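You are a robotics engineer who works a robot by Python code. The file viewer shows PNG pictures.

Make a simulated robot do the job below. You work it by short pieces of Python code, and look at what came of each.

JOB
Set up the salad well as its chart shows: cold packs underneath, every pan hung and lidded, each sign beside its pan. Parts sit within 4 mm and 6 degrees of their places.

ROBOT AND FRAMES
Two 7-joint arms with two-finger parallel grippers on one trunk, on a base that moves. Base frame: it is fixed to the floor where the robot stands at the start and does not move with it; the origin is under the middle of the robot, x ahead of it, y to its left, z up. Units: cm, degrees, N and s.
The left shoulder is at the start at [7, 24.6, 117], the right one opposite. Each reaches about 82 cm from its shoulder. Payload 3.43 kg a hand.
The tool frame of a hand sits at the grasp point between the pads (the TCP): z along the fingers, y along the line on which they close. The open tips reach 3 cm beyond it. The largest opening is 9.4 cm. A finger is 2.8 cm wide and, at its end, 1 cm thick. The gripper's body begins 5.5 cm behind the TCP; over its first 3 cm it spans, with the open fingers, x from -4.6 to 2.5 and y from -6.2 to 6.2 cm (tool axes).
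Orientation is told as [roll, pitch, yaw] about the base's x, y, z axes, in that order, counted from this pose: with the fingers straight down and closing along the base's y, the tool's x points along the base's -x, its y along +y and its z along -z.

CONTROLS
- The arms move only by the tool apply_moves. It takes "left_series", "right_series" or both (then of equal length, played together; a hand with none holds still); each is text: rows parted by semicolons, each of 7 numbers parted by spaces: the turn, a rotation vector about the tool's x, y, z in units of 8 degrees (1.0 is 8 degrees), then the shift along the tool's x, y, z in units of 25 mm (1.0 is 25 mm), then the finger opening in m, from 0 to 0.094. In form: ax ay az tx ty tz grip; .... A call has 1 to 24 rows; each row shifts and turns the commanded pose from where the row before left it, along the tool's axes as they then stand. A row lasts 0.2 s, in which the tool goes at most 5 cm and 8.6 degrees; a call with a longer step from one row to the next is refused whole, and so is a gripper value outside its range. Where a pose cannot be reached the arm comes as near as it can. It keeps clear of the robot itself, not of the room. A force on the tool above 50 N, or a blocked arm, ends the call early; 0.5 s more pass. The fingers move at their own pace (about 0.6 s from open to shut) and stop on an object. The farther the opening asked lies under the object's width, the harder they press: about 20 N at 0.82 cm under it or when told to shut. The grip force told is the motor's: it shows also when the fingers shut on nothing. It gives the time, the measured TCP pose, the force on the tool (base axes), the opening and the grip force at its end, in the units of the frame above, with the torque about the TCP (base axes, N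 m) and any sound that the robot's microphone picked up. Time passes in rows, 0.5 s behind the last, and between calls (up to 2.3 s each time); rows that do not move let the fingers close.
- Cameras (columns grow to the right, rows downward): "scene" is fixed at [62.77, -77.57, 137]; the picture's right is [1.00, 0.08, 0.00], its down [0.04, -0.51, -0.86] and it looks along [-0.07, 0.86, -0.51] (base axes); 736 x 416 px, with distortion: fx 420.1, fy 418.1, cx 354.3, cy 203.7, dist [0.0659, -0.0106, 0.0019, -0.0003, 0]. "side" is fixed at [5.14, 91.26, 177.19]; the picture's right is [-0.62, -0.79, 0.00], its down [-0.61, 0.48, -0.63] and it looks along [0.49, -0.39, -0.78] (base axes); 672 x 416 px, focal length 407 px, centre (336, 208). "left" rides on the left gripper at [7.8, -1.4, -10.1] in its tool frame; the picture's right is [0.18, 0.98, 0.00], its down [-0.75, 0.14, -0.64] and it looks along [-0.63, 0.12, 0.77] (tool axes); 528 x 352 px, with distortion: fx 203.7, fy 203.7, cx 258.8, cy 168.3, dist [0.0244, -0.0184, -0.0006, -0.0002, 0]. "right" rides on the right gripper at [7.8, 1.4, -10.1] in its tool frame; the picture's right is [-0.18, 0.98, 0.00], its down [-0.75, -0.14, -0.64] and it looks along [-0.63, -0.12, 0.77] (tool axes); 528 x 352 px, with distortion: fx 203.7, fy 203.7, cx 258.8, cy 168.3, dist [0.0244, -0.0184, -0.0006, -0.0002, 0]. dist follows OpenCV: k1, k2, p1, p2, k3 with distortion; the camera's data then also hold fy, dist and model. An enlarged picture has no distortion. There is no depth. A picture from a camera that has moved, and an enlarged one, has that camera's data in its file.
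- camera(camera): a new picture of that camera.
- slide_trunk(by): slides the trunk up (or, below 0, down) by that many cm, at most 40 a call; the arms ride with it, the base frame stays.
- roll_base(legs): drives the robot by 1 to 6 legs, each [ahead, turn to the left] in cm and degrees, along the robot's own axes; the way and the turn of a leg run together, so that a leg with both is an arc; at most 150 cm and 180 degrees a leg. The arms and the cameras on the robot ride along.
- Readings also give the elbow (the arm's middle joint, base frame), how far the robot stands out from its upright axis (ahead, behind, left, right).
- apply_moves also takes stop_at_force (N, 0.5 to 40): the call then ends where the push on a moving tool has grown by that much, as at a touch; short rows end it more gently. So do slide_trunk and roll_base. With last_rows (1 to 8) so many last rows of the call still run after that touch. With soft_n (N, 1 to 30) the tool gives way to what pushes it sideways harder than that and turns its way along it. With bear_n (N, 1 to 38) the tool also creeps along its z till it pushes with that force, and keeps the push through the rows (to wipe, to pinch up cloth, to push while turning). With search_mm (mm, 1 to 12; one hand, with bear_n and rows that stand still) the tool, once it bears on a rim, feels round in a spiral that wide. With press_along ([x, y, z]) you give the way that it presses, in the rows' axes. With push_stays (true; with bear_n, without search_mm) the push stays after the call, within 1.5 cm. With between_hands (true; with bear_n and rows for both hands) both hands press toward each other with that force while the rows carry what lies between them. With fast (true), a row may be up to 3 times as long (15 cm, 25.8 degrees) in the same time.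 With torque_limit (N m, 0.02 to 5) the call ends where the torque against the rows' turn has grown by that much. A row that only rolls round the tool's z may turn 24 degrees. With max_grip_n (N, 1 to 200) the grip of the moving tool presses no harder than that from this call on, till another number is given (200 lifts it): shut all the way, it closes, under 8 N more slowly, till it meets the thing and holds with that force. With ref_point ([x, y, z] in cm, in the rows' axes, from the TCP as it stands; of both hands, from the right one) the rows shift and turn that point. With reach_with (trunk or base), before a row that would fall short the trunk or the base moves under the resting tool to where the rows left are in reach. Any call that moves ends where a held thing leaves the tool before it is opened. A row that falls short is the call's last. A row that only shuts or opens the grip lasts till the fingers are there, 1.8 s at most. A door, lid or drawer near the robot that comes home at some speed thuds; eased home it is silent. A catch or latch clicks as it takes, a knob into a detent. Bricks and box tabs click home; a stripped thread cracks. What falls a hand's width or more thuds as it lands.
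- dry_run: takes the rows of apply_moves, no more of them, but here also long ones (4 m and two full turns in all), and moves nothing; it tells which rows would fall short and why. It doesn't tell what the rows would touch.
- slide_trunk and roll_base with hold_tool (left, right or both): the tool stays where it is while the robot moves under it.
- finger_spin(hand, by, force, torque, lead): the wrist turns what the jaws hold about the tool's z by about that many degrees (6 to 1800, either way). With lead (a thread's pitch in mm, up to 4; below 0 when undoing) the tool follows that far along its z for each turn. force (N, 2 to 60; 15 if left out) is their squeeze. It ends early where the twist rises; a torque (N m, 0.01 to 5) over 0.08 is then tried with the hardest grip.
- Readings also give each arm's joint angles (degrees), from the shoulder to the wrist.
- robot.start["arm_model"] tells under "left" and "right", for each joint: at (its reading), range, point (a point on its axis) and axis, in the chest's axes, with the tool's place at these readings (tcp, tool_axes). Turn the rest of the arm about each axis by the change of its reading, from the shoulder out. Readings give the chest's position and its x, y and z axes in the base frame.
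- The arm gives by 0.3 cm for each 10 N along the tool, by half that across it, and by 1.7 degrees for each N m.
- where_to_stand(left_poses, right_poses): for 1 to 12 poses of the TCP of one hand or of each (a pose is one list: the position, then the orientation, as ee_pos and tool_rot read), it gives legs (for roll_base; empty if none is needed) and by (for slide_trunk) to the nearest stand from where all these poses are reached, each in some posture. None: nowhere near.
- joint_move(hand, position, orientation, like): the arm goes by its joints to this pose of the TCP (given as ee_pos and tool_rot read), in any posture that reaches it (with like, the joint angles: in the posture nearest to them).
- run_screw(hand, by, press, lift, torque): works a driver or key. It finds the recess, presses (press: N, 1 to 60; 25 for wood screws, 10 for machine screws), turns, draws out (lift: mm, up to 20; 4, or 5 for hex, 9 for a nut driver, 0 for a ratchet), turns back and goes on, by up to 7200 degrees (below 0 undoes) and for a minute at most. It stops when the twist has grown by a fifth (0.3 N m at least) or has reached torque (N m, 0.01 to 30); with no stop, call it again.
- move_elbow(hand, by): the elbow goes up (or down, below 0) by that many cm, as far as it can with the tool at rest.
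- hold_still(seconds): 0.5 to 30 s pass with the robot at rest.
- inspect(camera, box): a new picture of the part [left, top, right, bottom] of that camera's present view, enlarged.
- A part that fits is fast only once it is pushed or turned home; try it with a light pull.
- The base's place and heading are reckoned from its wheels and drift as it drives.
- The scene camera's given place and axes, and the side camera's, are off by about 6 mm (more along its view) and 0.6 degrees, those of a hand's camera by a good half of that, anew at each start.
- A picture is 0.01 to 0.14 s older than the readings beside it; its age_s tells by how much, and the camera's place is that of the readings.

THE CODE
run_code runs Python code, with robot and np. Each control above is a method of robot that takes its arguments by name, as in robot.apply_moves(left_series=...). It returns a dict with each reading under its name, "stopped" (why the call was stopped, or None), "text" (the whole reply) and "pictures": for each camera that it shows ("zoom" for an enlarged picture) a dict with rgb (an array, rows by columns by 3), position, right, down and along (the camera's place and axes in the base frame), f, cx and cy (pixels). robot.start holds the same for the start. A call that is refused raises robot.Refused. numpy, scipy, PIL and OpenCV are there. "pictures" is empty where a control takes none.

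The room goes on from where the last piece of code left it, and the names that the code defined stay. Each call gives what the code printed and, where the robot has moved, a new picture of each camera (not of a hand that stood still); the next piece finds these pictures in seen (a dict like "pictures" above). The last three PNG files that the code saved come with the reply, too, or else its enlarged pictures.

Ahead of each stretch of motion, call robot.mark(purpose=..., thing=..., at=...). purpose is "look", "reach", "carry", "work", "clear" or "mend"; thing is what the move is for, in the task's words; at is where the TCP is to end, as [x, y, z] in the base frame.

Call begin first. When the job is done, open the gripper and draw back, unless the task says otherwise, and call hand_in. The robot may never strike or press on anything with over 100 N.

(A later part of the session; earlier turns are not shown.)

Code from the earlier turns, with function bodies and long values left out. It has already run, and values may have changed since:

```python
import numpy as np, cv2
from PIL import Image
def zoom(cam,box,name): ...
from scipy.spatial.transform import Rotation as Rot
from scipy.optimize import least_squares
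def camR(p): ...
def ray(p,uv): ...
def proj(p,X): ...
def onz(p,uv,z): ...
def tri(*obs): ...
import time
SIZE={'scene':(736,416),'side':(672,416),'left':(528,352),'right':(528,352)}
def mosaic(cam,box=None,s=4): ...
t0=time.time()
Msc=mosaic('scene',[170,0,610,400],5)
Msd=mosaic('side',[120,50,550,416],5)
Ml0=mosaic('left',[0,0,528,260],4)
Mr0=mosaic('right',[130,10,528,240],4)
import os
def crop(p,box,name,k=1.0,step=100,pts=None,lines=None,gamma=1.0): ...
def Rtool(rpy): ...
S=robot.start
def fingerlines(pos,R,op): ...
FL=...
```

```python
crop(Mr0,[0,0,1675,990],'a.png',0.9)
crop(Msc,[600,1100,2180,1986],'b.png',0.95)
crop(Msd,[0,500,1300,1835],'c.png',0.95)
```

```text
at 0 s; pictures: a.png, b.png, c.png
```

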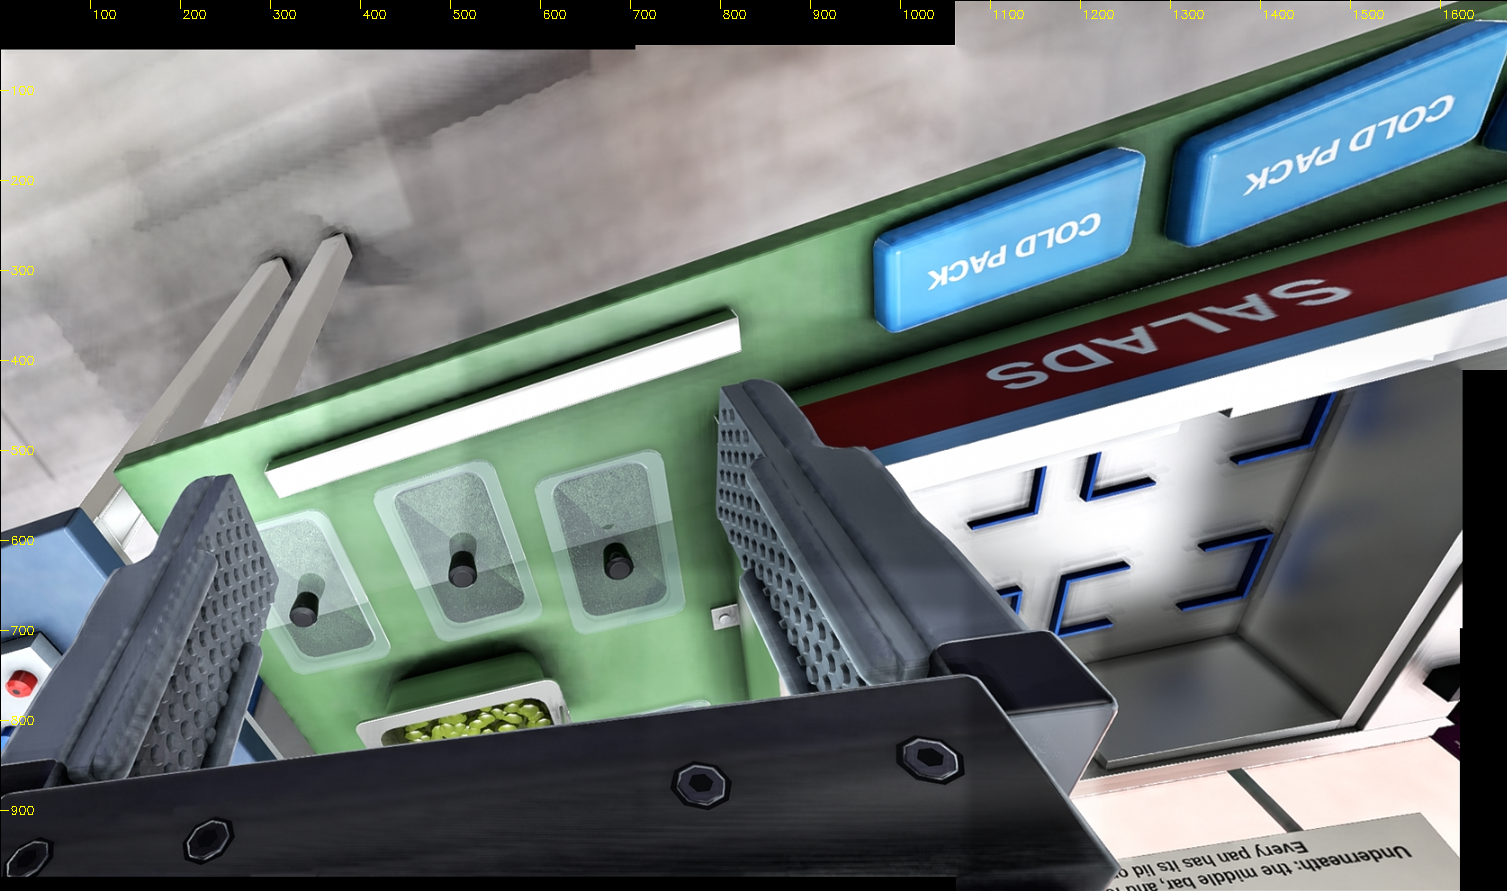

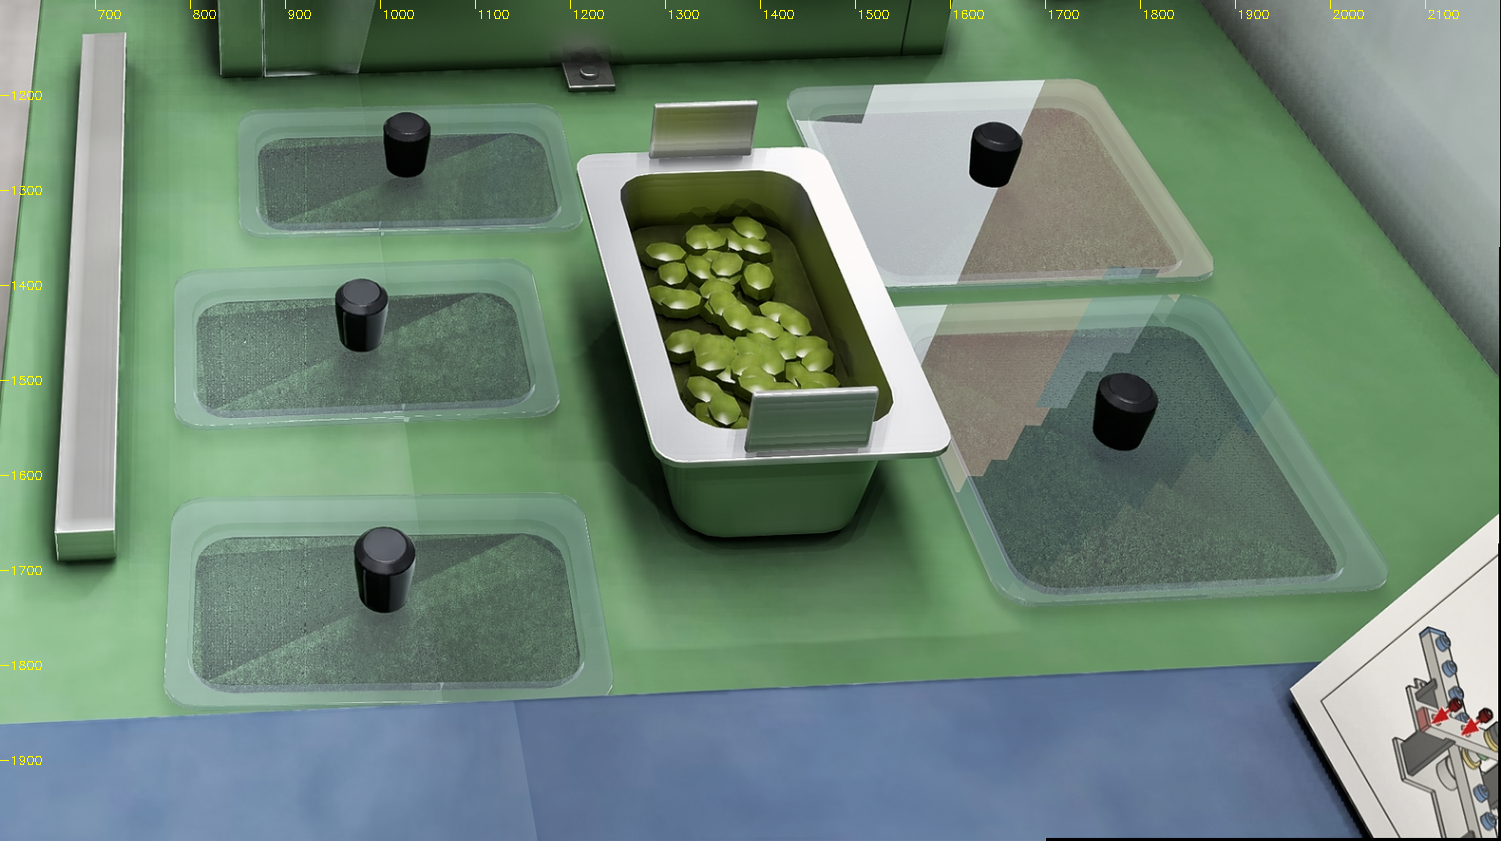

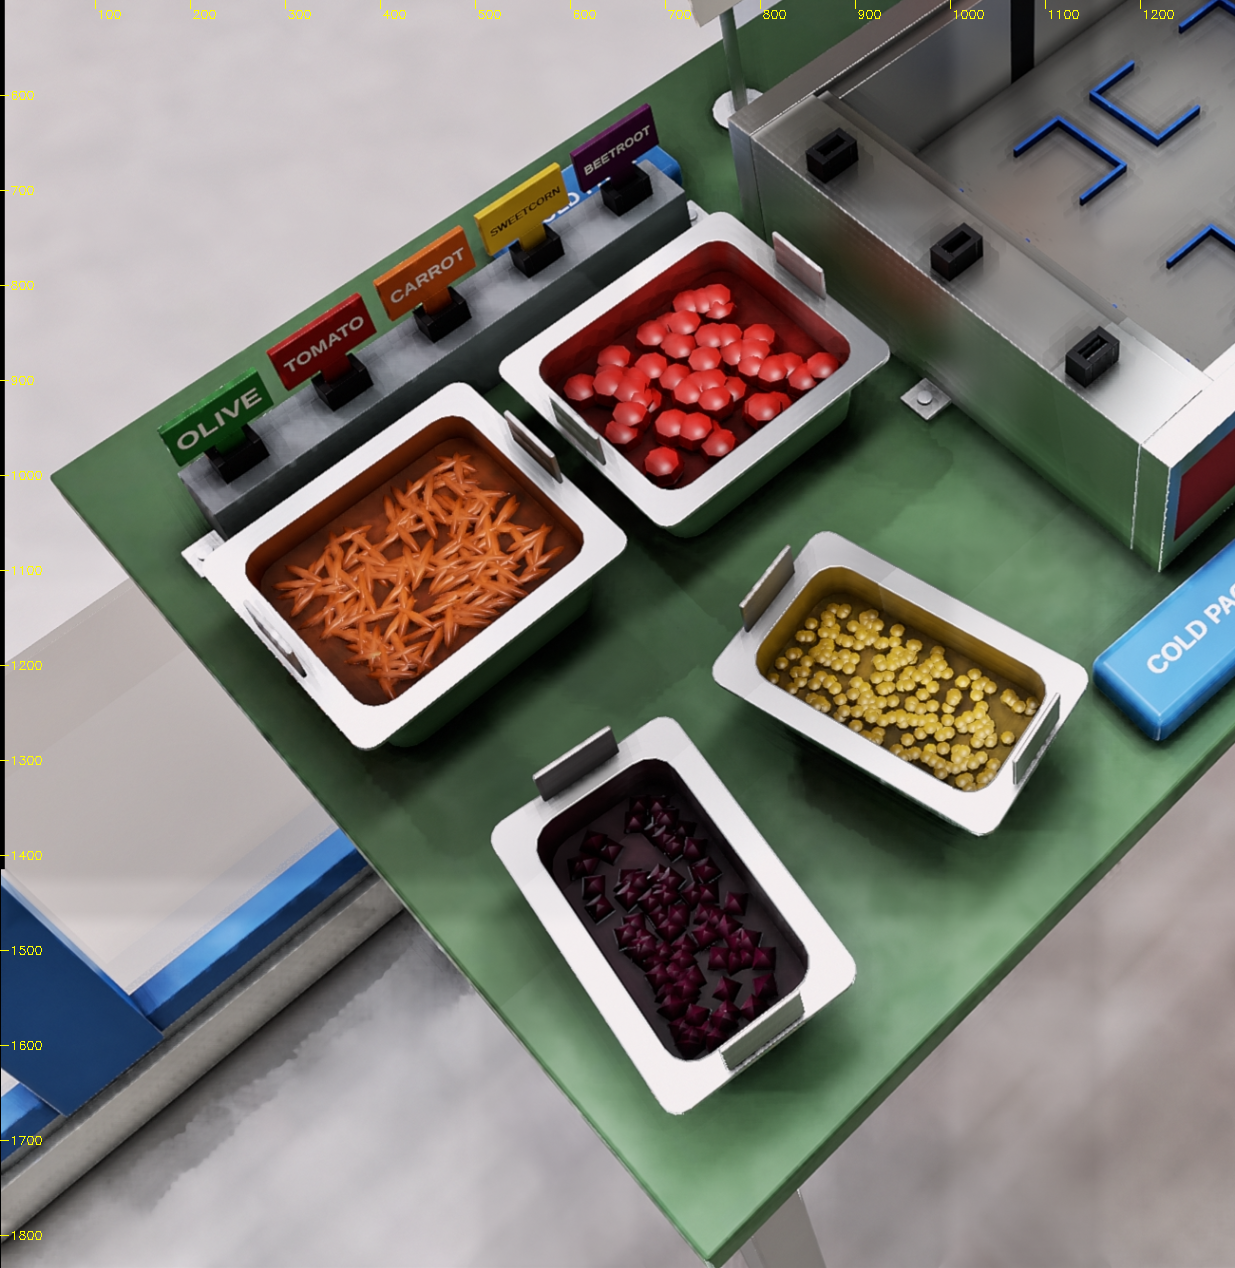

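```python
PICS={'sc0':Msc,'sd0':Msd,'l0':Ml0,'r0':Mr0}
for k in ('l0','r0'):
    h='left' if k[0]=='l' else 'right'
    PICS[k]['tcp']=np.array(S[h+'_ee_pos']); PICS[k]['Rt']=Rtool(S[h+'_tool_rot']); PICS[k]['stand']=0
OBS=[]
def add(pic,d):
    for n,uv in d.items(): OBS.append((pic,n,np.array(uv,float)))
add('sc0',dict(wRF=(826,984),wRB=(1630,960),wLF=(816,621),wLB=(1386,610),bRF=(832,1181),bRB=(1594,1155),screwR=(1220,1175),
 FLlf=(950,807),FLlb=(1056,804),BLlf=(1170,802),BLlb=(1272,799),FLrf=(965,909),FLrb=(1078,907),BLrf=(1206,902),BLrb=(1317,899),
 k1=(1004.2,1674.7),k2=(980,1409.5),k3=(1028.4,1232.6),k4=(1785.3,1510.5),k5=(1649.5,1244.2),
 barLf=(687.4,1136.8),barLb=(732.6,1134.7),barRf=(657.9,1660),barRb=(721,1656.8)))
add('sd0',dict(wRB=(1276,281),wRF=(1729,546),wLF=(1233,992),wLB=(766,628),bLF=(1221,1101),bRF=(1688,665),
 k1=(1895,356.5),k2=(1796.5,443),k3=(1666.5,499),k4=(1517,220.5),k5=(1378,313),barLb=(1739,701),barLf=(1767,717),
 BRrb=(1284,496),BRrf=(1354,543),BRlb=(1147,600),BRlf=(1218,646),BLrb=(1114,623),BLrf=(1186,675),FRrb=(1444,597),FRrf=(1519,649),FRlb=(1307,711),FRlf=(1386,763),FLrb=(1275,737),FLrf=(1354,792)))
add('l0',dict(wRF=(606,422),wLF=(1701,478),bRF=(705,346),bLF=(1585,396),k3=(564,516),barLf=(689,189),barLb=(702,247),
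 FRrf=(870,517),FRrb=(881,616),FRlf=(1113,527),FRlb=(1107,625),FLrf=(1165,531),FLrb=(1157,628),FLlf=(1405,541),BRrf=(897,710),BRrb=(909,780),BRlf=(1100,717),BRlb=(1096,786),BLrf=(1145,721),BLrb=(1139,788),BLlb=(1325,795)))
add('r0',dict(k1=(337.8,681),k2=(513.3,639),k3=(687.8,630),screwR=(804.4,686.7),barRf=(295.6,524.4),barRb=(311,553),barLf=(820,354.4),barLb=(824.4,387.8),
 FLrb=(1205.6,556.7),FLlb=(1466.7,495.6),BLlf=(1414.4,592),BLlb=(1387.8,662),BLrf=(1177.8,641),FRlb=(1154.4,567.8)))
for n in sorted(set(o[1] for o in OBS)):
    ob=[(PICS[p],uv) for p,m,uv in OBS if m==n]
    if len(ob)>1: print(n,*tri(*ob))
crop(Msc,[60,330,400,680],'a.png',3,step=20)
crop(Msc,[620,190,820,460],'b.png',4,step=20)
crop(Msd,[1560,300,1860,580],'c.png',4,step=20)
```

```text
BLlb [74.41 45.82 80.23] [0.75, 0.39, 0.77]
BLlf [68.18 45.53 79.89] [0.63, 0.63]
BLrb [76.59 32.46 80.28] [0.38, 0.22, 0.47]
BLrf [70.15 31.49 79.89] [0.74, 0.35, 0.35, 0.98]
BRlb [77.47 29.14 79.38] [0.06, 0.06]
BRlf [71.17 28.24 79.45] [0.17, 0.17]
BRrb [78.82 15.79 80.02] [0.11, 0.11]
BRrf [72.81 14.73 79.58] [0.03, 0.03]
FLlb [60.95 45.2  79.72] [0.55, 0.55]
FLlf [54.52 42.45 80.97] [0.13, 0.13]
FLrb [62.75 30.58 79.99] [0.5, 0.23, 0.37, 0.74]
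FLrf [56.5  29.68 80.31] [0.26, 0.35, 0.42]
FRlb [63.24 27.49 79.54] [0.26, 0.41, 0.64]
FRlf [57.27 26.44 79.5 ] [0.04, 0.04]
FRrb [65.32 13.64 79.79] [0.08, 0.08]
FRrf [59.11 12.86 79.43] [0.07, 0.07]
bLF [45.98 49.62 78.11] [0.04, 0.04]
bRF [51.68  4.6  78.75] [0.02, 0.11, 0.11]
barLb [46.68  5.62 80.18] [0.27, 0.2, 0.33, 0.62]
barLf [44.62  5.29 80.2 ] [0.22, 0.27, 0.21, 0.5]
barRb [ 51.22 -26.25  79.81] [0.29, 0.29]
barRf [ 49.05 -26.51  79.77] [0.25, 0.25]
k1 [ 61.11 -27.64  81.35] [0.4, 0.36, 0.65]
k2 [ 59.51 -14.61  81.53] [0.43, 0.18, 0.53]
k3 [61.04 -2.95 81.59] [0.36, 0.36, 0.14, 0.64]
k4 [ 89.66 -17.78  81.91] [0.06, 0.06]
k5 [88.15 -1.55 81.84] [0.11, 0.11]
screwR [69.86  5.81 78.87] [0.53, 0.53]
wLB [81.81 54.94 90.2 ] [0.17, 0.17]
wLF [45.65 49.57 89.88] [0.51, 0.33, 0.57]
wRB [88.13  9.36 89.89] [0.15, 0.15]
wRF [51.65  4.67 89.62] [0.03, 0.14, 0.16]
at 0 s; pictures: a.png, b.png, c.png
```

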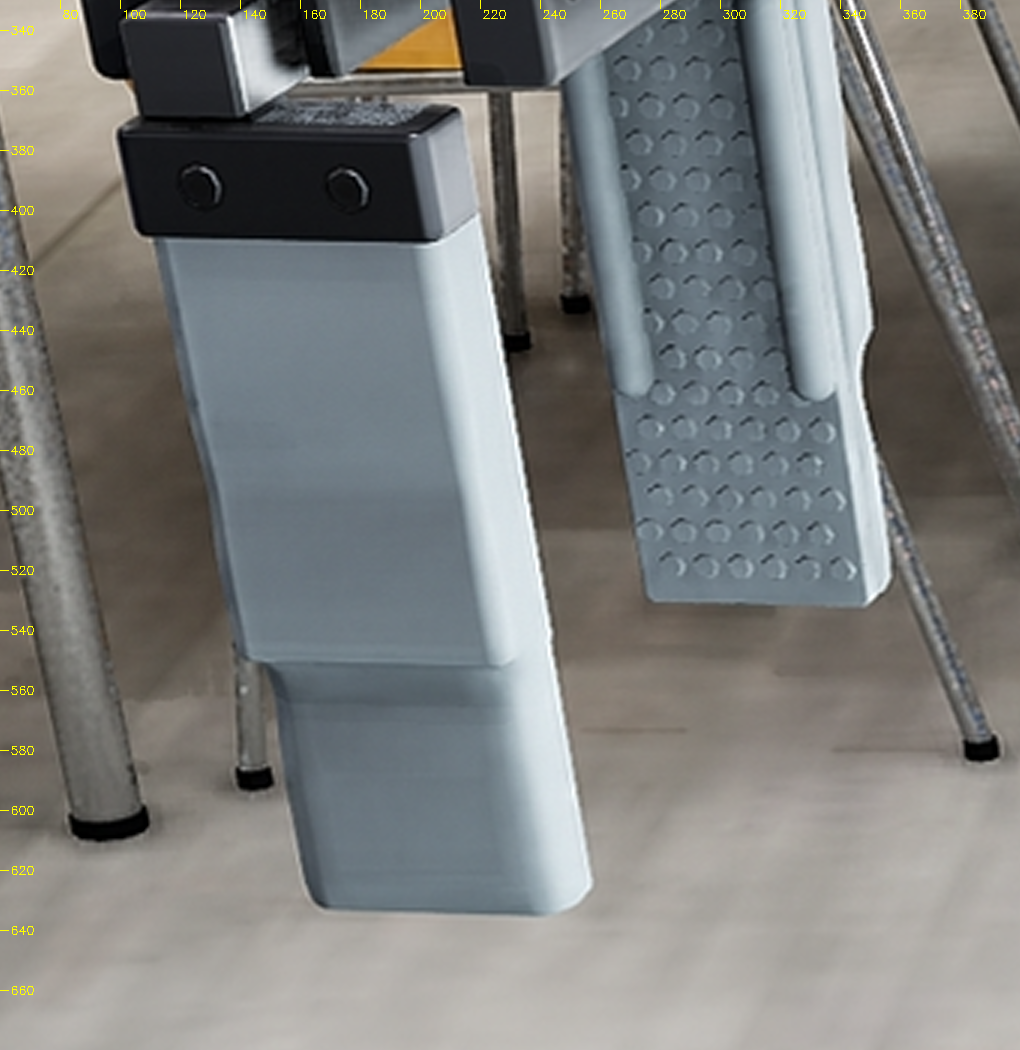

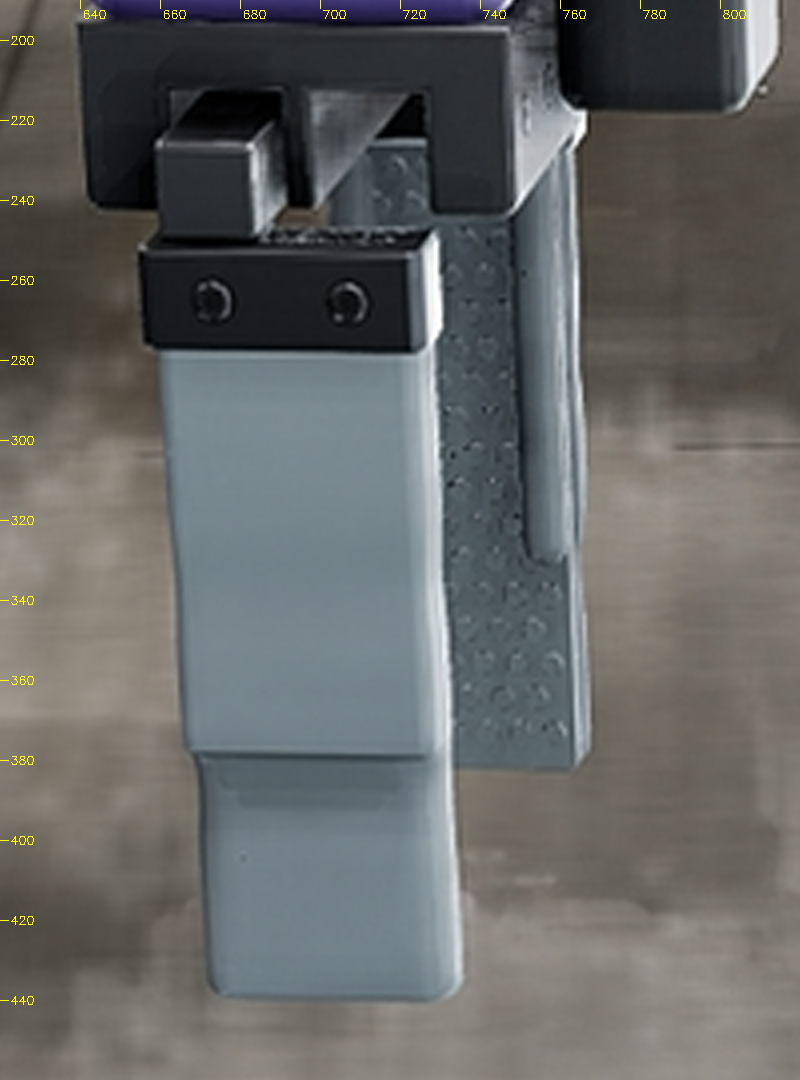

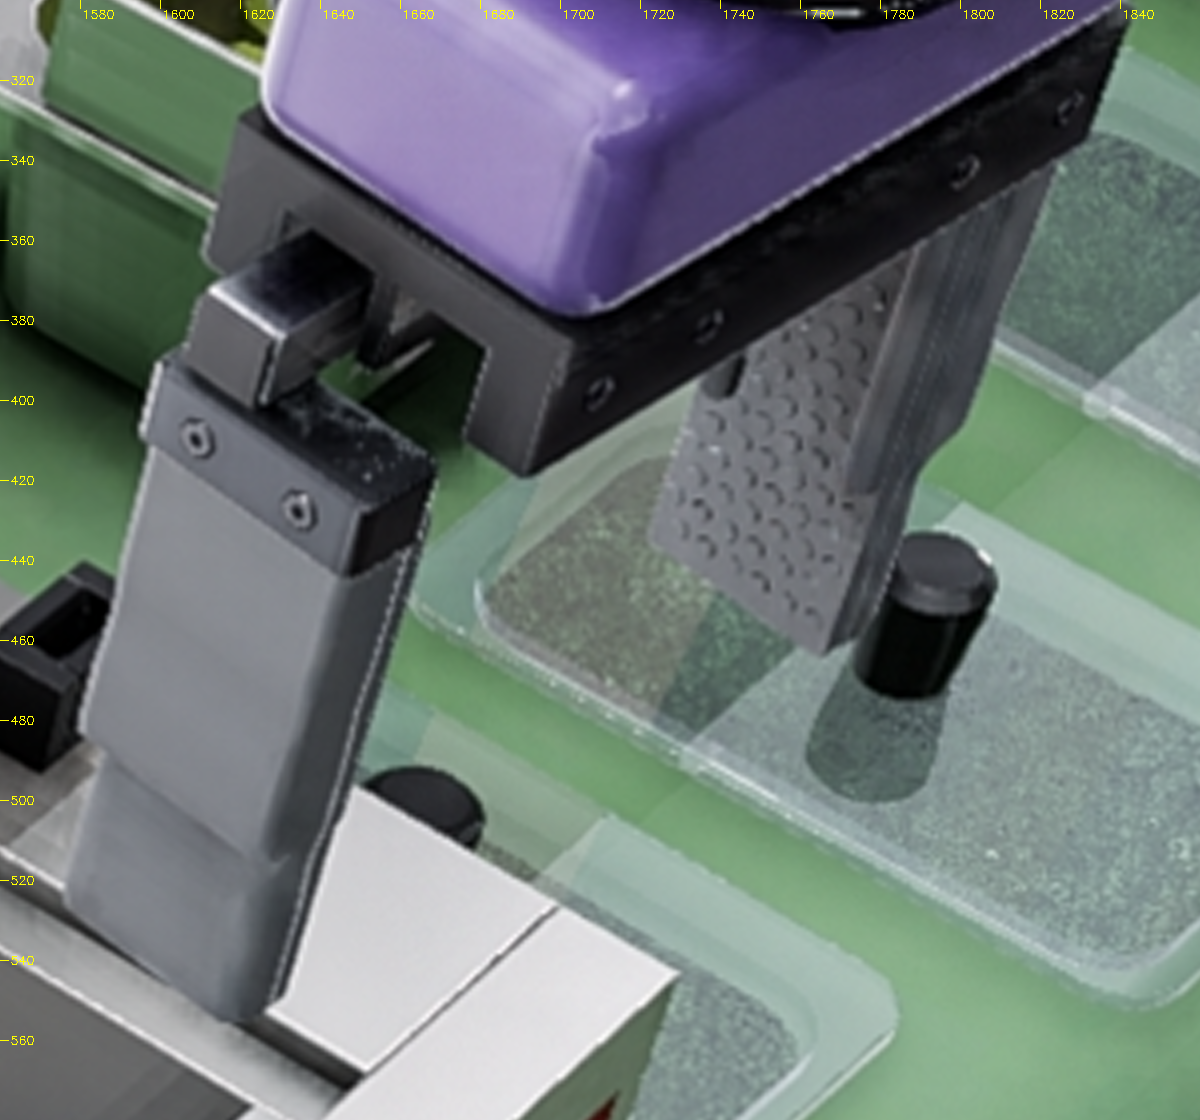

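```python
TOBS=[]  # (pic, tcp, R, opening, posekey, name, uv, sigma)
POSES={'L0':dict(tcp=np.array(S['left_ee_pos']),R=Rtool(S['left_tool_rot']),op=9.4,stand=0),
       'R0':dict(tcp=np.array(S['right_ee_pos']),R=Rtool(S['right_tool_rot']),op=9.4,stand=0)}
PICS['l0']['pose']='L0';PICS['r0']['pose']='R0'
def tadd(pic,pose,d,sig=1.5):
    for n,uv in d.items(): TOBS.append((pic,pose,n,np.array(uv,float),sig))
# names: tip<sx><sy>, fs<sx><sy>, rs0..3 (-y to +y)
tadd('sc0','R0',{'tip++':(275.7,530.3),'tip-+':(348.7,531.7),'fs+-':(126.7,392.3),'fs--':(176.3,393)})
tadd('sc0','L0',{'tip-+':(763.3,382.3),'fs+-':(673.3,265.3),'fs--':(707,265.8)})
tadd('sd0','L0',{'fs-+':(1609.3,409.5),'fs++':(1634.8,427.8),'tip--':(1722,434.5),'tip+-':(1766.3,463.3),'rs3':(1709.8,398.5),'rs2':(1737.3,381.3),'rs1':(1800.8,342.8),'rs0':(1827.8,327)})
tadd('l0','L0',{'rs0':(691,948),'rs1':(922,972),'rs2':(1426,1026),'rs3':(1612,1047)},2)
tadd('r0','R0',{'rs0':(32.2,955.6),'rs1':(231.1,932.2),'rs2':(778.9,872.2),'rs3':(1033.3,843.3)},2)
tadd('l0','L0',{'tip++':(1382,611),'tip-+':(1328,716)},5)
tadd('r0','R0',{'tip++':(802,431),'tip-+':(797,572),'tip+-':(258,529),'tip--':(309,644)},5)
PAR={} # name: (value, prior mean, sigma)
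def par(n,v,s):
    v=np.atleast_1d(np.array(v,float)); PAR[n]=[v.copy(),v.copy(),np.ones_like(v)*s]
for c in ('scene','side'): par('cam_'+c,np.zeros(6),np.array([.5,.5,.5,.5,.5,.5]))
for c in ('left','right'): par('cam_'+c,np.zeros(6),np.array([.3,.3,.3,.3,.3,.3]))
for k in POSES: par('pose_'+k,np.zeros(6),np.array([.08,.08,.08,.1,.1,.1]))
par('tip',[1.35,0,2.9],np.array([.1,.1,.3])); par('fs',[.85,1.6,-4.5],1.0); par('rs',[2.2,2.3,4.2,-6.3],1.0)
par('well',[66.7,29.7,7.4,89.8],5); par('wdim',[18.4,23,11.5],3); par('pock',[0,0,7,8.2,3.1,6.8,79.5],3)
def Rz(d): c,s=np.cos(np.radians(d)),np.sin(np.radians(d)); return np.array([[c,-s,0],[s,c,0],[0,0,1.]])
def wellpt(n,V):
    w=V['well'];d=V['wdim'];q=V['pock']
    if len(n)==3 and n[0] in 'wb' and n[1] in 'LR' and n[2] in 'FB':
        p=[d[0]*(1 if n[2]=='B' else -1),d[1]*(1 if n[1]=='L' else -1),w[3]-(d[2] if n[0]=='b' else 0)]
    elif len(n)==4 and n[0] in 'FB' and n[1] in 'LR' and n[2] in 'lr':
        p=[q[0]+q[2]*(1 if n[0]=='B' else -1)+q[4]*(1 if n[3]=='b' else -1), q[1]+q[3]*(1 if n[1]=='L' else -1)+q[5]*(1 if n[2]=='l' else -1),q[6]]
    else: return None
    return Rz(w[2])@np.array(p)+[w[0],w[1],0]
def toolpt(n,V,op):
    sg=lambda c:1 if c=='+' else -1
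    if n.startswith('tip'): t=V['tip']; return np.array([sg(n[3])*t[0],sg(n[4])*(op/2+t[1]),t[2]])
    if n.startswith('fs'): t=V['fs']; return np.array([sg(n[2])*t[0],sg(n[3])*(op/2+t[1]),t[2]])
    if n.startswith('rs'): t=V['rs']; return np.array([t[0],[-t[2],-t[1],t[1],t[2]][int(n[2])],t[3]])
def rv(d): return Rot.from_rotvec(np.radians(d)).as_matrix()
def standT(V,s):
    if s==0: return np.eye(3),np.zeros(3)
    t=V['stand%d'%s]; c=STANDC[s]; R=Rz(t[2]); return R,c-R@c+[t[0],t[1],0]
STANDC={}
def truepose(V,k):
    P=POSES[k]; e=V['pose_'+k]; Rs,ts=standT(V,P['stand'])
    return Rs@(P['tcp']+e[:3])+ts, Rs@rv(e[3:])@P['R']
MOUNT={}
for c,k in (('left','l0'),('right','r0')):
    P=POSES[PICS[k]['pose']]; MOUNT[c]=(np.array([7.8,-1.4 if c=='left' else 1.4,-10.1]),camR(PICS[k])@P['R'])
def corr(V,p):
    q={k:p[k] for k in ('f','cx','cy','fy','dist','rgb','cam') if k in p}; e=V['cam_'+p['cam']]
    if p['cam'] in ('scene','side'):
        pos=p['position']+e[:3]; R=camR(p)@rv(e[3:]).T
    else:
        t,Rt=truepose(V,p['pose']); m,Rm=MOUNT[p['cam']]
        pos=t+Rt@(m+e[:3]); R=Rm@rv(e[3:]).T@Rt.T
    q['position']=pos;q['right'],q['down'],q['along']=R
    return q
EXTRA=[]
def resid(V,detail=False):
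    C={k:corr(V,p) for k,p in PICS.items()}; out=[];names=[];cache={}
    for pic,n,uv in OBS:
        if n not in cache:
            X=wellpt(n,V); cache[n]=V['pt_'+n] if X is None else X
        out.append((proj(C[pic],cache[n])[0]-uv)/1.5); names.append((pic,n))
    for pic,pose,n,uv,sg in TOBS:
        t,R=truepose(V,pose); out.append((proj(C[pic],t+R@toolpt(n,V,POSES[pose]['op']))[0]-uv)/sg); names.append((pic,pose+n))
    if detail: return names,out
    for f in EXTRA: out.append(np.atleast_1d(f(V,C)))
    return np.concatenate(out)
def solve():
    global V,COV,IDX
    V0={k:v[0] for k,v in PAR.items()}
    for n in set(o[1] for o in OBS):
        if wellpt(n,V0) is None and 'pt_'+n not in PAR:
            par('pt_'+n,tri(*[(corr(V0,PICS[p]),uv) for p,m,uv in OBS if m==n])[0],50)
    keys=list(PAR); sz=np.cumsum([0]+[len(PAR[k][0]) for k in keys]); IDX={k:slice(sz[i],sz[i+1]) for i,k in enumerate(keys)}
    x0=np.concatenate([PAR[k][0] for k in keys]); m=np.concatenate([PAR[k][1] for k in keys]); s=np.concatenate([PAR[k][2] for k in keys])
    un=lambda x:{k:x[IDX[k]] for k in keys}
    def f(x):
        r=resid(un(x)); r=np.sign(r)*np.sqrt(8*(np.sqrt(1+r*r/4)-1)); return np.concatenate([r,(x-m)/s])
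    r=least_squares(f,x0,method='trf',max_nfev=15,x_scale=np.minimum(s,1))
    V=un(r.x); COV=np.linalg.inv(r.jac.T@r.jac)
    for k in keys: PAR[k][0]=V[k].copy()
    print('cost',r.cost,'n',len(r.fun))
def show(*ks):
    for k in ks: print(k,V[k],'+-',np.sqrt(np.diag(COV)[IDX[k]]))
def worst(n=8):
    names,out=resid(V,True); o=np.argsort([-np.linalg.norm(r) for r in out])
    print([(names[i],out[i].round(1).tolist()) for i in o[:n]])
EXTRA.append(lambda V,C:(np.array([V['pt_k%d'%i][2] for i in (2,3,4,5)])-V['pt_k1'][2])/0.03)
EXTRA.append(lambda V,C:(np.array([V['pt_'+n][2] for n in ('barLb','barRf','barRb')])-V['pt_barLf'][2])/0.03)
t0=time.time();solve();print(time.time()-t0);show(*PAR);worst()
```

```text
cost 71.817879809853 n 323
2.5175485610961914
cam_scene [-0.1  -0.06 -0.05 -0.56  0.1  -0.17] +- [0.2  0.26 0.21 0.07 0.08 0.11]
cam_side [-0.08 -0.14 -0.13 -0.06  0.2   0.18] +- [0.24 0.26 0.28 0.09 0.08 0.12]
cam_left [ 0.46 -0.38 -0.09 -0.03 -0.22 -0.17] +- [0.06 0.03 0.16 0.1  0.12 0.13]
cam_right [-0.09 -0.25 -0.05  0.27 -0.24  0.23] +- [0.06 0.02 0.16 0.09 0.12 0.12]
pose_L0 [ 0.   -0.    0.03  0.    0.02 -0.  ] +- [0.07 0.07 0.06 0.09 0.09 0.09]
pose_R0 [ 0.    0.01 -0.03 -0.03 -0.04  0.  ] +- [0.07 0.07 0.06 0.08 0.09 0.09]
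tip [1.36 0.1  3.01] +- [0.02 0.04 0.16]
fs [ 0.76  1.56 -4.83] +- [0.02 0.09 0.16]
rs [ 2.49  2.14  3.91 -6.43] +- [0.06 0.02 0.04 0.16]
well [66.98 29.29  7.73 88.91] +- [0.12 0.12 0.11 0.2 ]
wdim [18.49 22.97 10.93] +- [0.06 0.07 0.07]
pock [-0.02  0.02  6.99  8.48  3.23  6.93 79.24] +- [0.04 0.03 0.03 0.03 0.02 0.03 0.22]
pt_k4 [ 89.82 -18.22  81.05] +- [0.2  0.16 0.22]
pt_barRb [ 51.48 -26.94  79.62] +- [0.12 0.14 0.22]
pt_barLb [46.8   5.14 79.62] +- [0.09 0.09 0.22]
pt_barLf [44.7   4.79 79.62] +- [0.09 0.09 0.22]
pt_k3 [61.29 -3.45 81.04] +- [0.12 0.11 0.22]
pt_k5 [88.31 -2.08 81.04] +- [0.18 0.16 0.22]
pt_k2 [ 59.82 -15.15  81.06] +- [0.12 0.12 0.22]
pt_screwR [70.21  5.15 78.52] +- [0.14 0.16 0.25]
pt_barRf [ 49.3  -27.23  79.62] +- [0.12 0.14 0.22]
pt_k1 [ 61.39 -28.23  81.05] +- [0.13 0.14 0.22]
[(('r0', 'BLrf'), [5.5, 1.7]), (('r0', 'FLlb'), [-4.6, -0.6]), (('sd0', 'barLf'), [2.5, 0.1]), (('l0', 'k3'), [-1.4, 2.0]), (('sc0', 'FLlb'), [-2.4, -0.0]), (('sd0', 'k3'), [-0.5, 2.2]), (('r0', 'barLf'), [-0.3, -2.0]), (('l0', 'BRrb'), [-2.0, -0.5])]
at 0 s; pictures: none, as the robot has not moved
```

```python
def toU(X):
    w=V['well']; return (np.array(X,float)-[w[0],w[1],0])@Rz(w[2])
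def fromU(P):
    w=V['well']; return np.array(P,float)@Rz(w[2]).T+[w[0],w[1],0]
def camU(p):
    q=corr(V,PICS[p] if isinstance(p,str) else p); Rw=Rz(V['well'][2])
    q['position']=toU(q['position'])
    for a in ('right','down','along'): q[a]=q[a]@Rw
    return q
CU={k:camU(k) for k in PICS}
def around(p,X,r,name,W=900,**kw):
    c=proj(p,X)[0]; d=(np.array(X)-p['position'])@p['along']; h=r*p['f']/d
    k=W/(2*h); st=[s for s in (5,10,20,50,100,200) if s*k>55][0]
    box=[int(c[0]-h),int(c[1]-h*0.75),int(c[0]+h),int(c[1]+h*0.75)]
    k=round(k*2)/2 if k>1 else round(k,1)
    crop(p,box,name,k,step=st,**kw); print(name,'box',box,'k',k)
    return box,k
def px(bk,u,v): return (bk[0][0]+u/bk[1],bk[0][1]+v/bk[1])
A=around(CU['sd0'],[15,0,87],5,'a.png',gamma=0.7);B=around(CU['sc0'],[15,0,87],5,'b.png',gamma=0.7);C=around(CU['sd0'],[14,-18,88],7,'c.png',gamma=0.7)
```

```text
a.png box [1001, 430, 1156, 547] k 6.0
b.png box [1331, 721, 1511, 855] k 5.0
c.png box [1172, 277, 1378, 432] k 4.5
at 0 s; pictures: a.png, b.png, c.png
```

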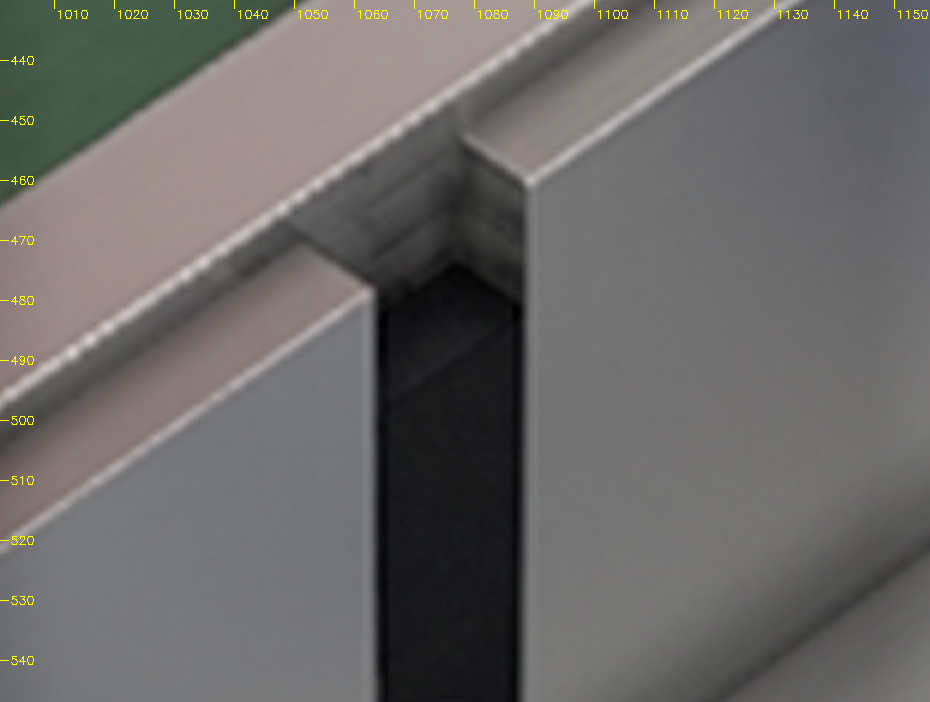

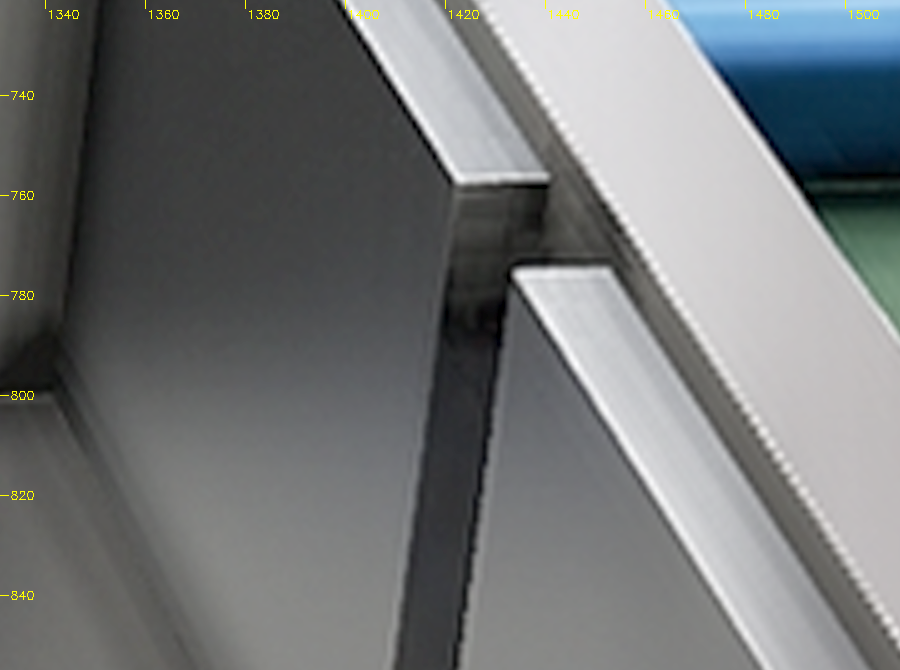

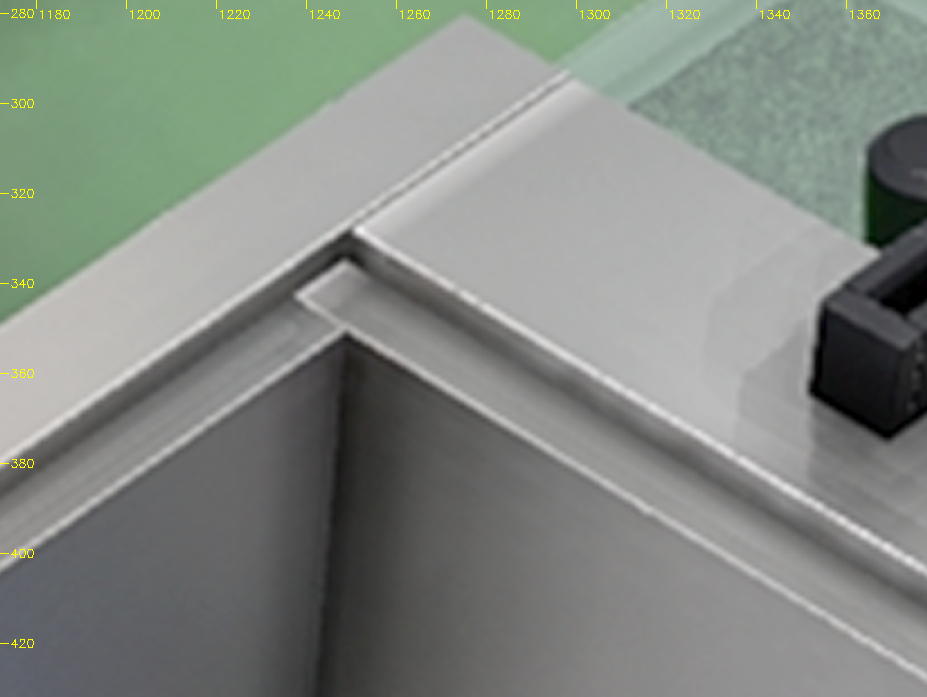

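```python
sd,sc,l0,r0=CU['sd0'],CU['sc0'],CU['l0'],CU['r0']
def onplane(p,uv,ax,val):
    o,d=ray(p,uv); return o+d*(val-o[ax])/d[ax]
print('slot L inner',tri((sd,px(A,374,290)),(sc,px(B,455,182))))
print('slot R inner',tri((sd,px(A,529,185)),(sc,px(B,511,269))))
print('slot R outer',tri((sd,px(A,466,137)),(sc,px(B,610,267))))
print('slot L outer',onplane(sc,px(B,549,180),2,88.3))
print('slot bottom',onplane(sd,px(A,458,265),1,-1.2),onplane(sd,px(A,521,305),1,-1.2))
print('deck inner corner',onplane(sd,px(C,352,231),2,88.91),'ledge corner',onplane(sd,px(C,347,333),2,88.3),onplane(sd,px(C,347,262),2,88.3))
print('floor corners',onplane(l0,(899,821),2,78.5),onplane(l0,(1322,836),2,78.5),tri((l0,(899,821)),(sd,(1243,462))),tri((l0,(1322,836)),(sc,(1344,799))))
A=around(sd,[0,20.5,90],3,'a.png',gamma=0.55);B=around(sc,[8,-20.5,90],3,'b.png',gamma=0.55);C=around(l0,[-10.8,20.5,90],3.5,'c.png',gamma=0.55)
```

```text
slot L inner (array([15.22,  1.14, 88.41]), [0.09, 0.09])
slot R inner (array([15.21, -1.2 , 88.41]), [0.07, 0.07])
slot R outer (array([16.26, -1.28, 88.42]), [0.03, 0.03])
slot L outer [16.25  1.26 88.3 ]
slot bottom [16.33 -1.2  86.62] [15.38 -1.2  86.65]
deck inner corner [ 16.35 -17.99  88.91] ledge corner [ 15.29 -16.73  88.3 ] [ 16.39 -17.98  88.3 ]
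floor corners [ 15.41 -16.59  78.5 ] [15.36 16.57 78.5 ] (array([ 14.78, -16.4 ,  78.98]), [0.09, 0.09]) (array([15.29, 16.54, 78.55]), [0.01, 0.01])
a.png box [959, 719, 1068, 800] k 8.5
b.png box [1330, 871, 1458, 968] k 7.0
c.png box [1504, 586, 1651, 696] k 6.0
at 0 s; pictures: a.png, b.png, c.png
```

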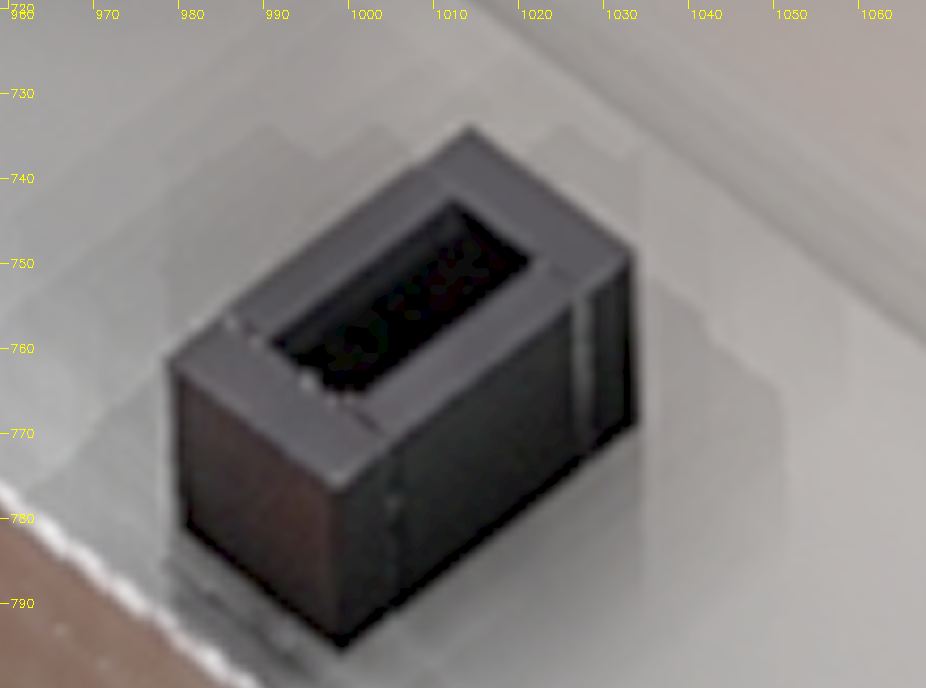

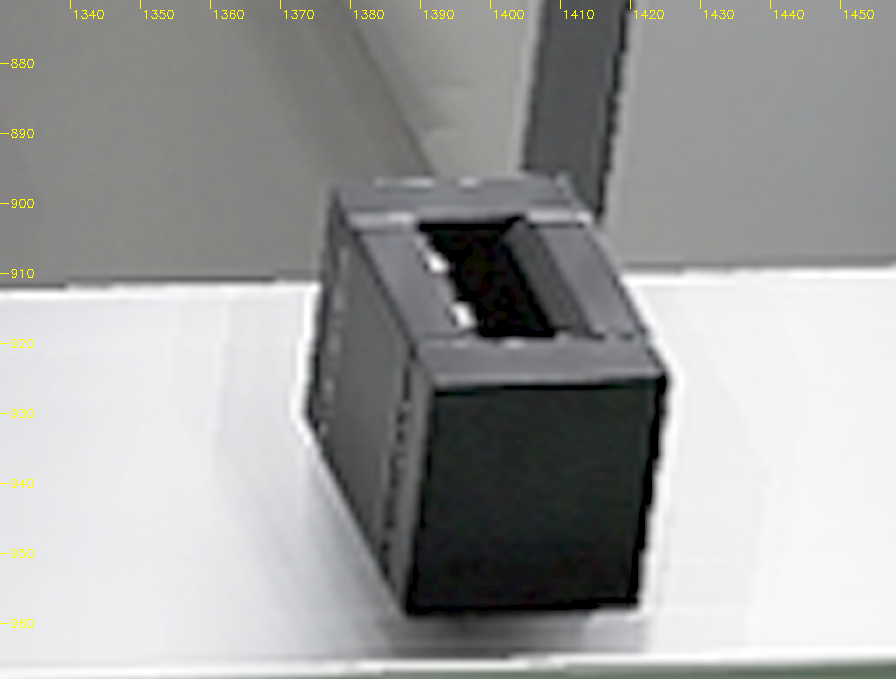

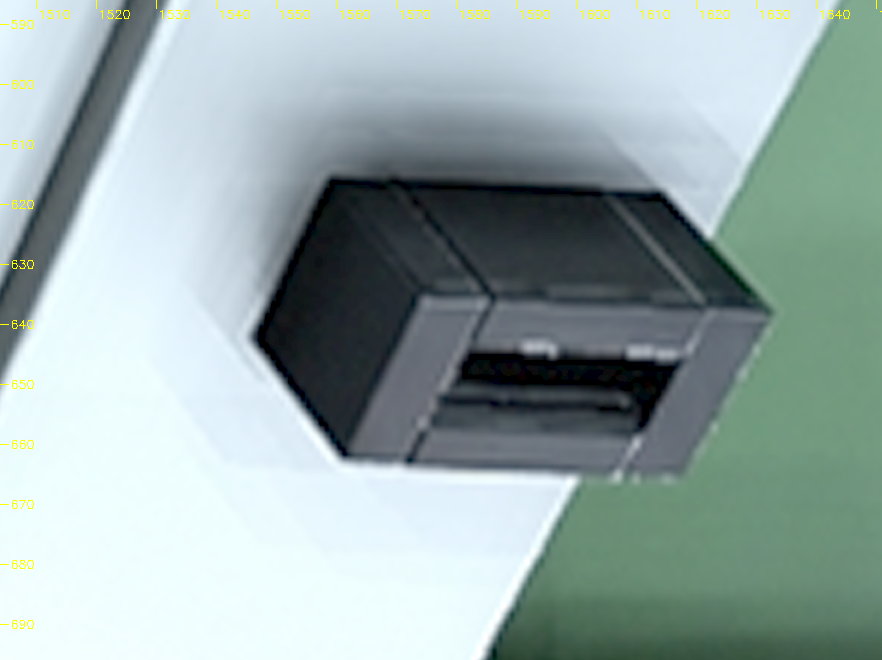

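```python
for nm,p,bk,bot,top,hole in (('Lmid',sd,A,[(186,528),(341,653),(637,424)],[(168,358),(337,490),(635,253),(470,127)],[(270,345),(345,402),(532,258),(457,198)]),
      ('Rback',sc,B,[(405,614),(639,604),(305,413)],[(433,389),(668,377),(567,178),(333,187)],[(478,337),(590,335),(523,215),(418,219)]),
      ('Lfront',l0,C,[(330,178),(662,192),(252,337)],[(418,294),(772,312),(682,477),(343,459)],[(468,352),(682,362),(638,432),(430,428)])):
    b=np.array([onplane(p,px(bk,*q),2,88.91) for q in bot]); print(nm,'bottom',b[:,:2].round(2).tolist())
    zt=onplane(p,px(bk,*top[0]),1,b[0,1])[2],onplane(p,px(bk,*top[1]),1,b[1,1])[2]; print(' ztop',zt)
    t=np.array([onplane(p,px(bk,*q),2,90.9) for q in top]);h=np.array([onplane(p,px(bk,*q),2,90.9) for q in hole])
    print(' top',t[:,:2].round(2).tolist(),t.mean(0));print(' hole',h[:,:2].round(2).tolist(),h.mean(0))
A=around(sd,[20,38,87],9,'a.png',gamma=0.6,W=1200);B=around(sc,[20,45,87],9,'b.png',gamma=0.6,W=1200);C=around(sd,[20,55,87],9,'c.png',gamma=0.6,W=1200)
```

```text
Lmid bottom [[0.89, 22.25], [-0.59, 22.27], [-0.6, 19.56]]
 ztop (np.float64(90.59073730114814), np.float64(90.62260828144764))
 top [[0.78, 22.42], [-0.79, 22.43], [-0.75, 19.69], [0.78, 19.69]] [ 0.   21.06 90.9 ]
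 hole [[0.38, 21.88], [-0.3, 21.88], [-0.3, 20.19], [0.41, 20.17]] [ 0.04 21.03 90.9 ]
Rback bottom [[7.38, -22.2], [8.96, -22.16], [7.38, -19.45]]
 ztop (np.float64(90.60051360796538), np.float64(90.61687573186033))
 top [[7.21, -22.74], [8.77, -22.67], [8.82, -19.91], [7.23, -19.94]] [  8.01 -21.32  90.9 ]
 hole [[7.67, -22.06], [8.41, -22.08], [8.39, -20.41], [7.68, -20.42]] [  8.04 -21.24  90.9 ]
Lfront bottom [[-11.5, 19.75], [-11.51, 22.47], [-9.97, 19.74]]
 ztop (np.float64(90.54308558633186), np.float64(90.67522130088037))
 top [[-11.67, 19.5], [-11.66, 22.29], [-10.11, 22.31], [-10.13, 19.56]] [-10.89  20.92  90.9 ]
 hole [[-11.17, 20.11], [-11.17, 21.81], [-10.51, 21.77], [-10.46, 20.12]] [-10.83  20.95  90.9 ]
a.png box [392, 655, 708, 892] k 4.0
b.png box [1210, 438, 1452, 620] k 5.0
c.png box [120, 823, 458, 1077] k 3.5
at 0 s; pictures: a.png, b.png, c.png
```

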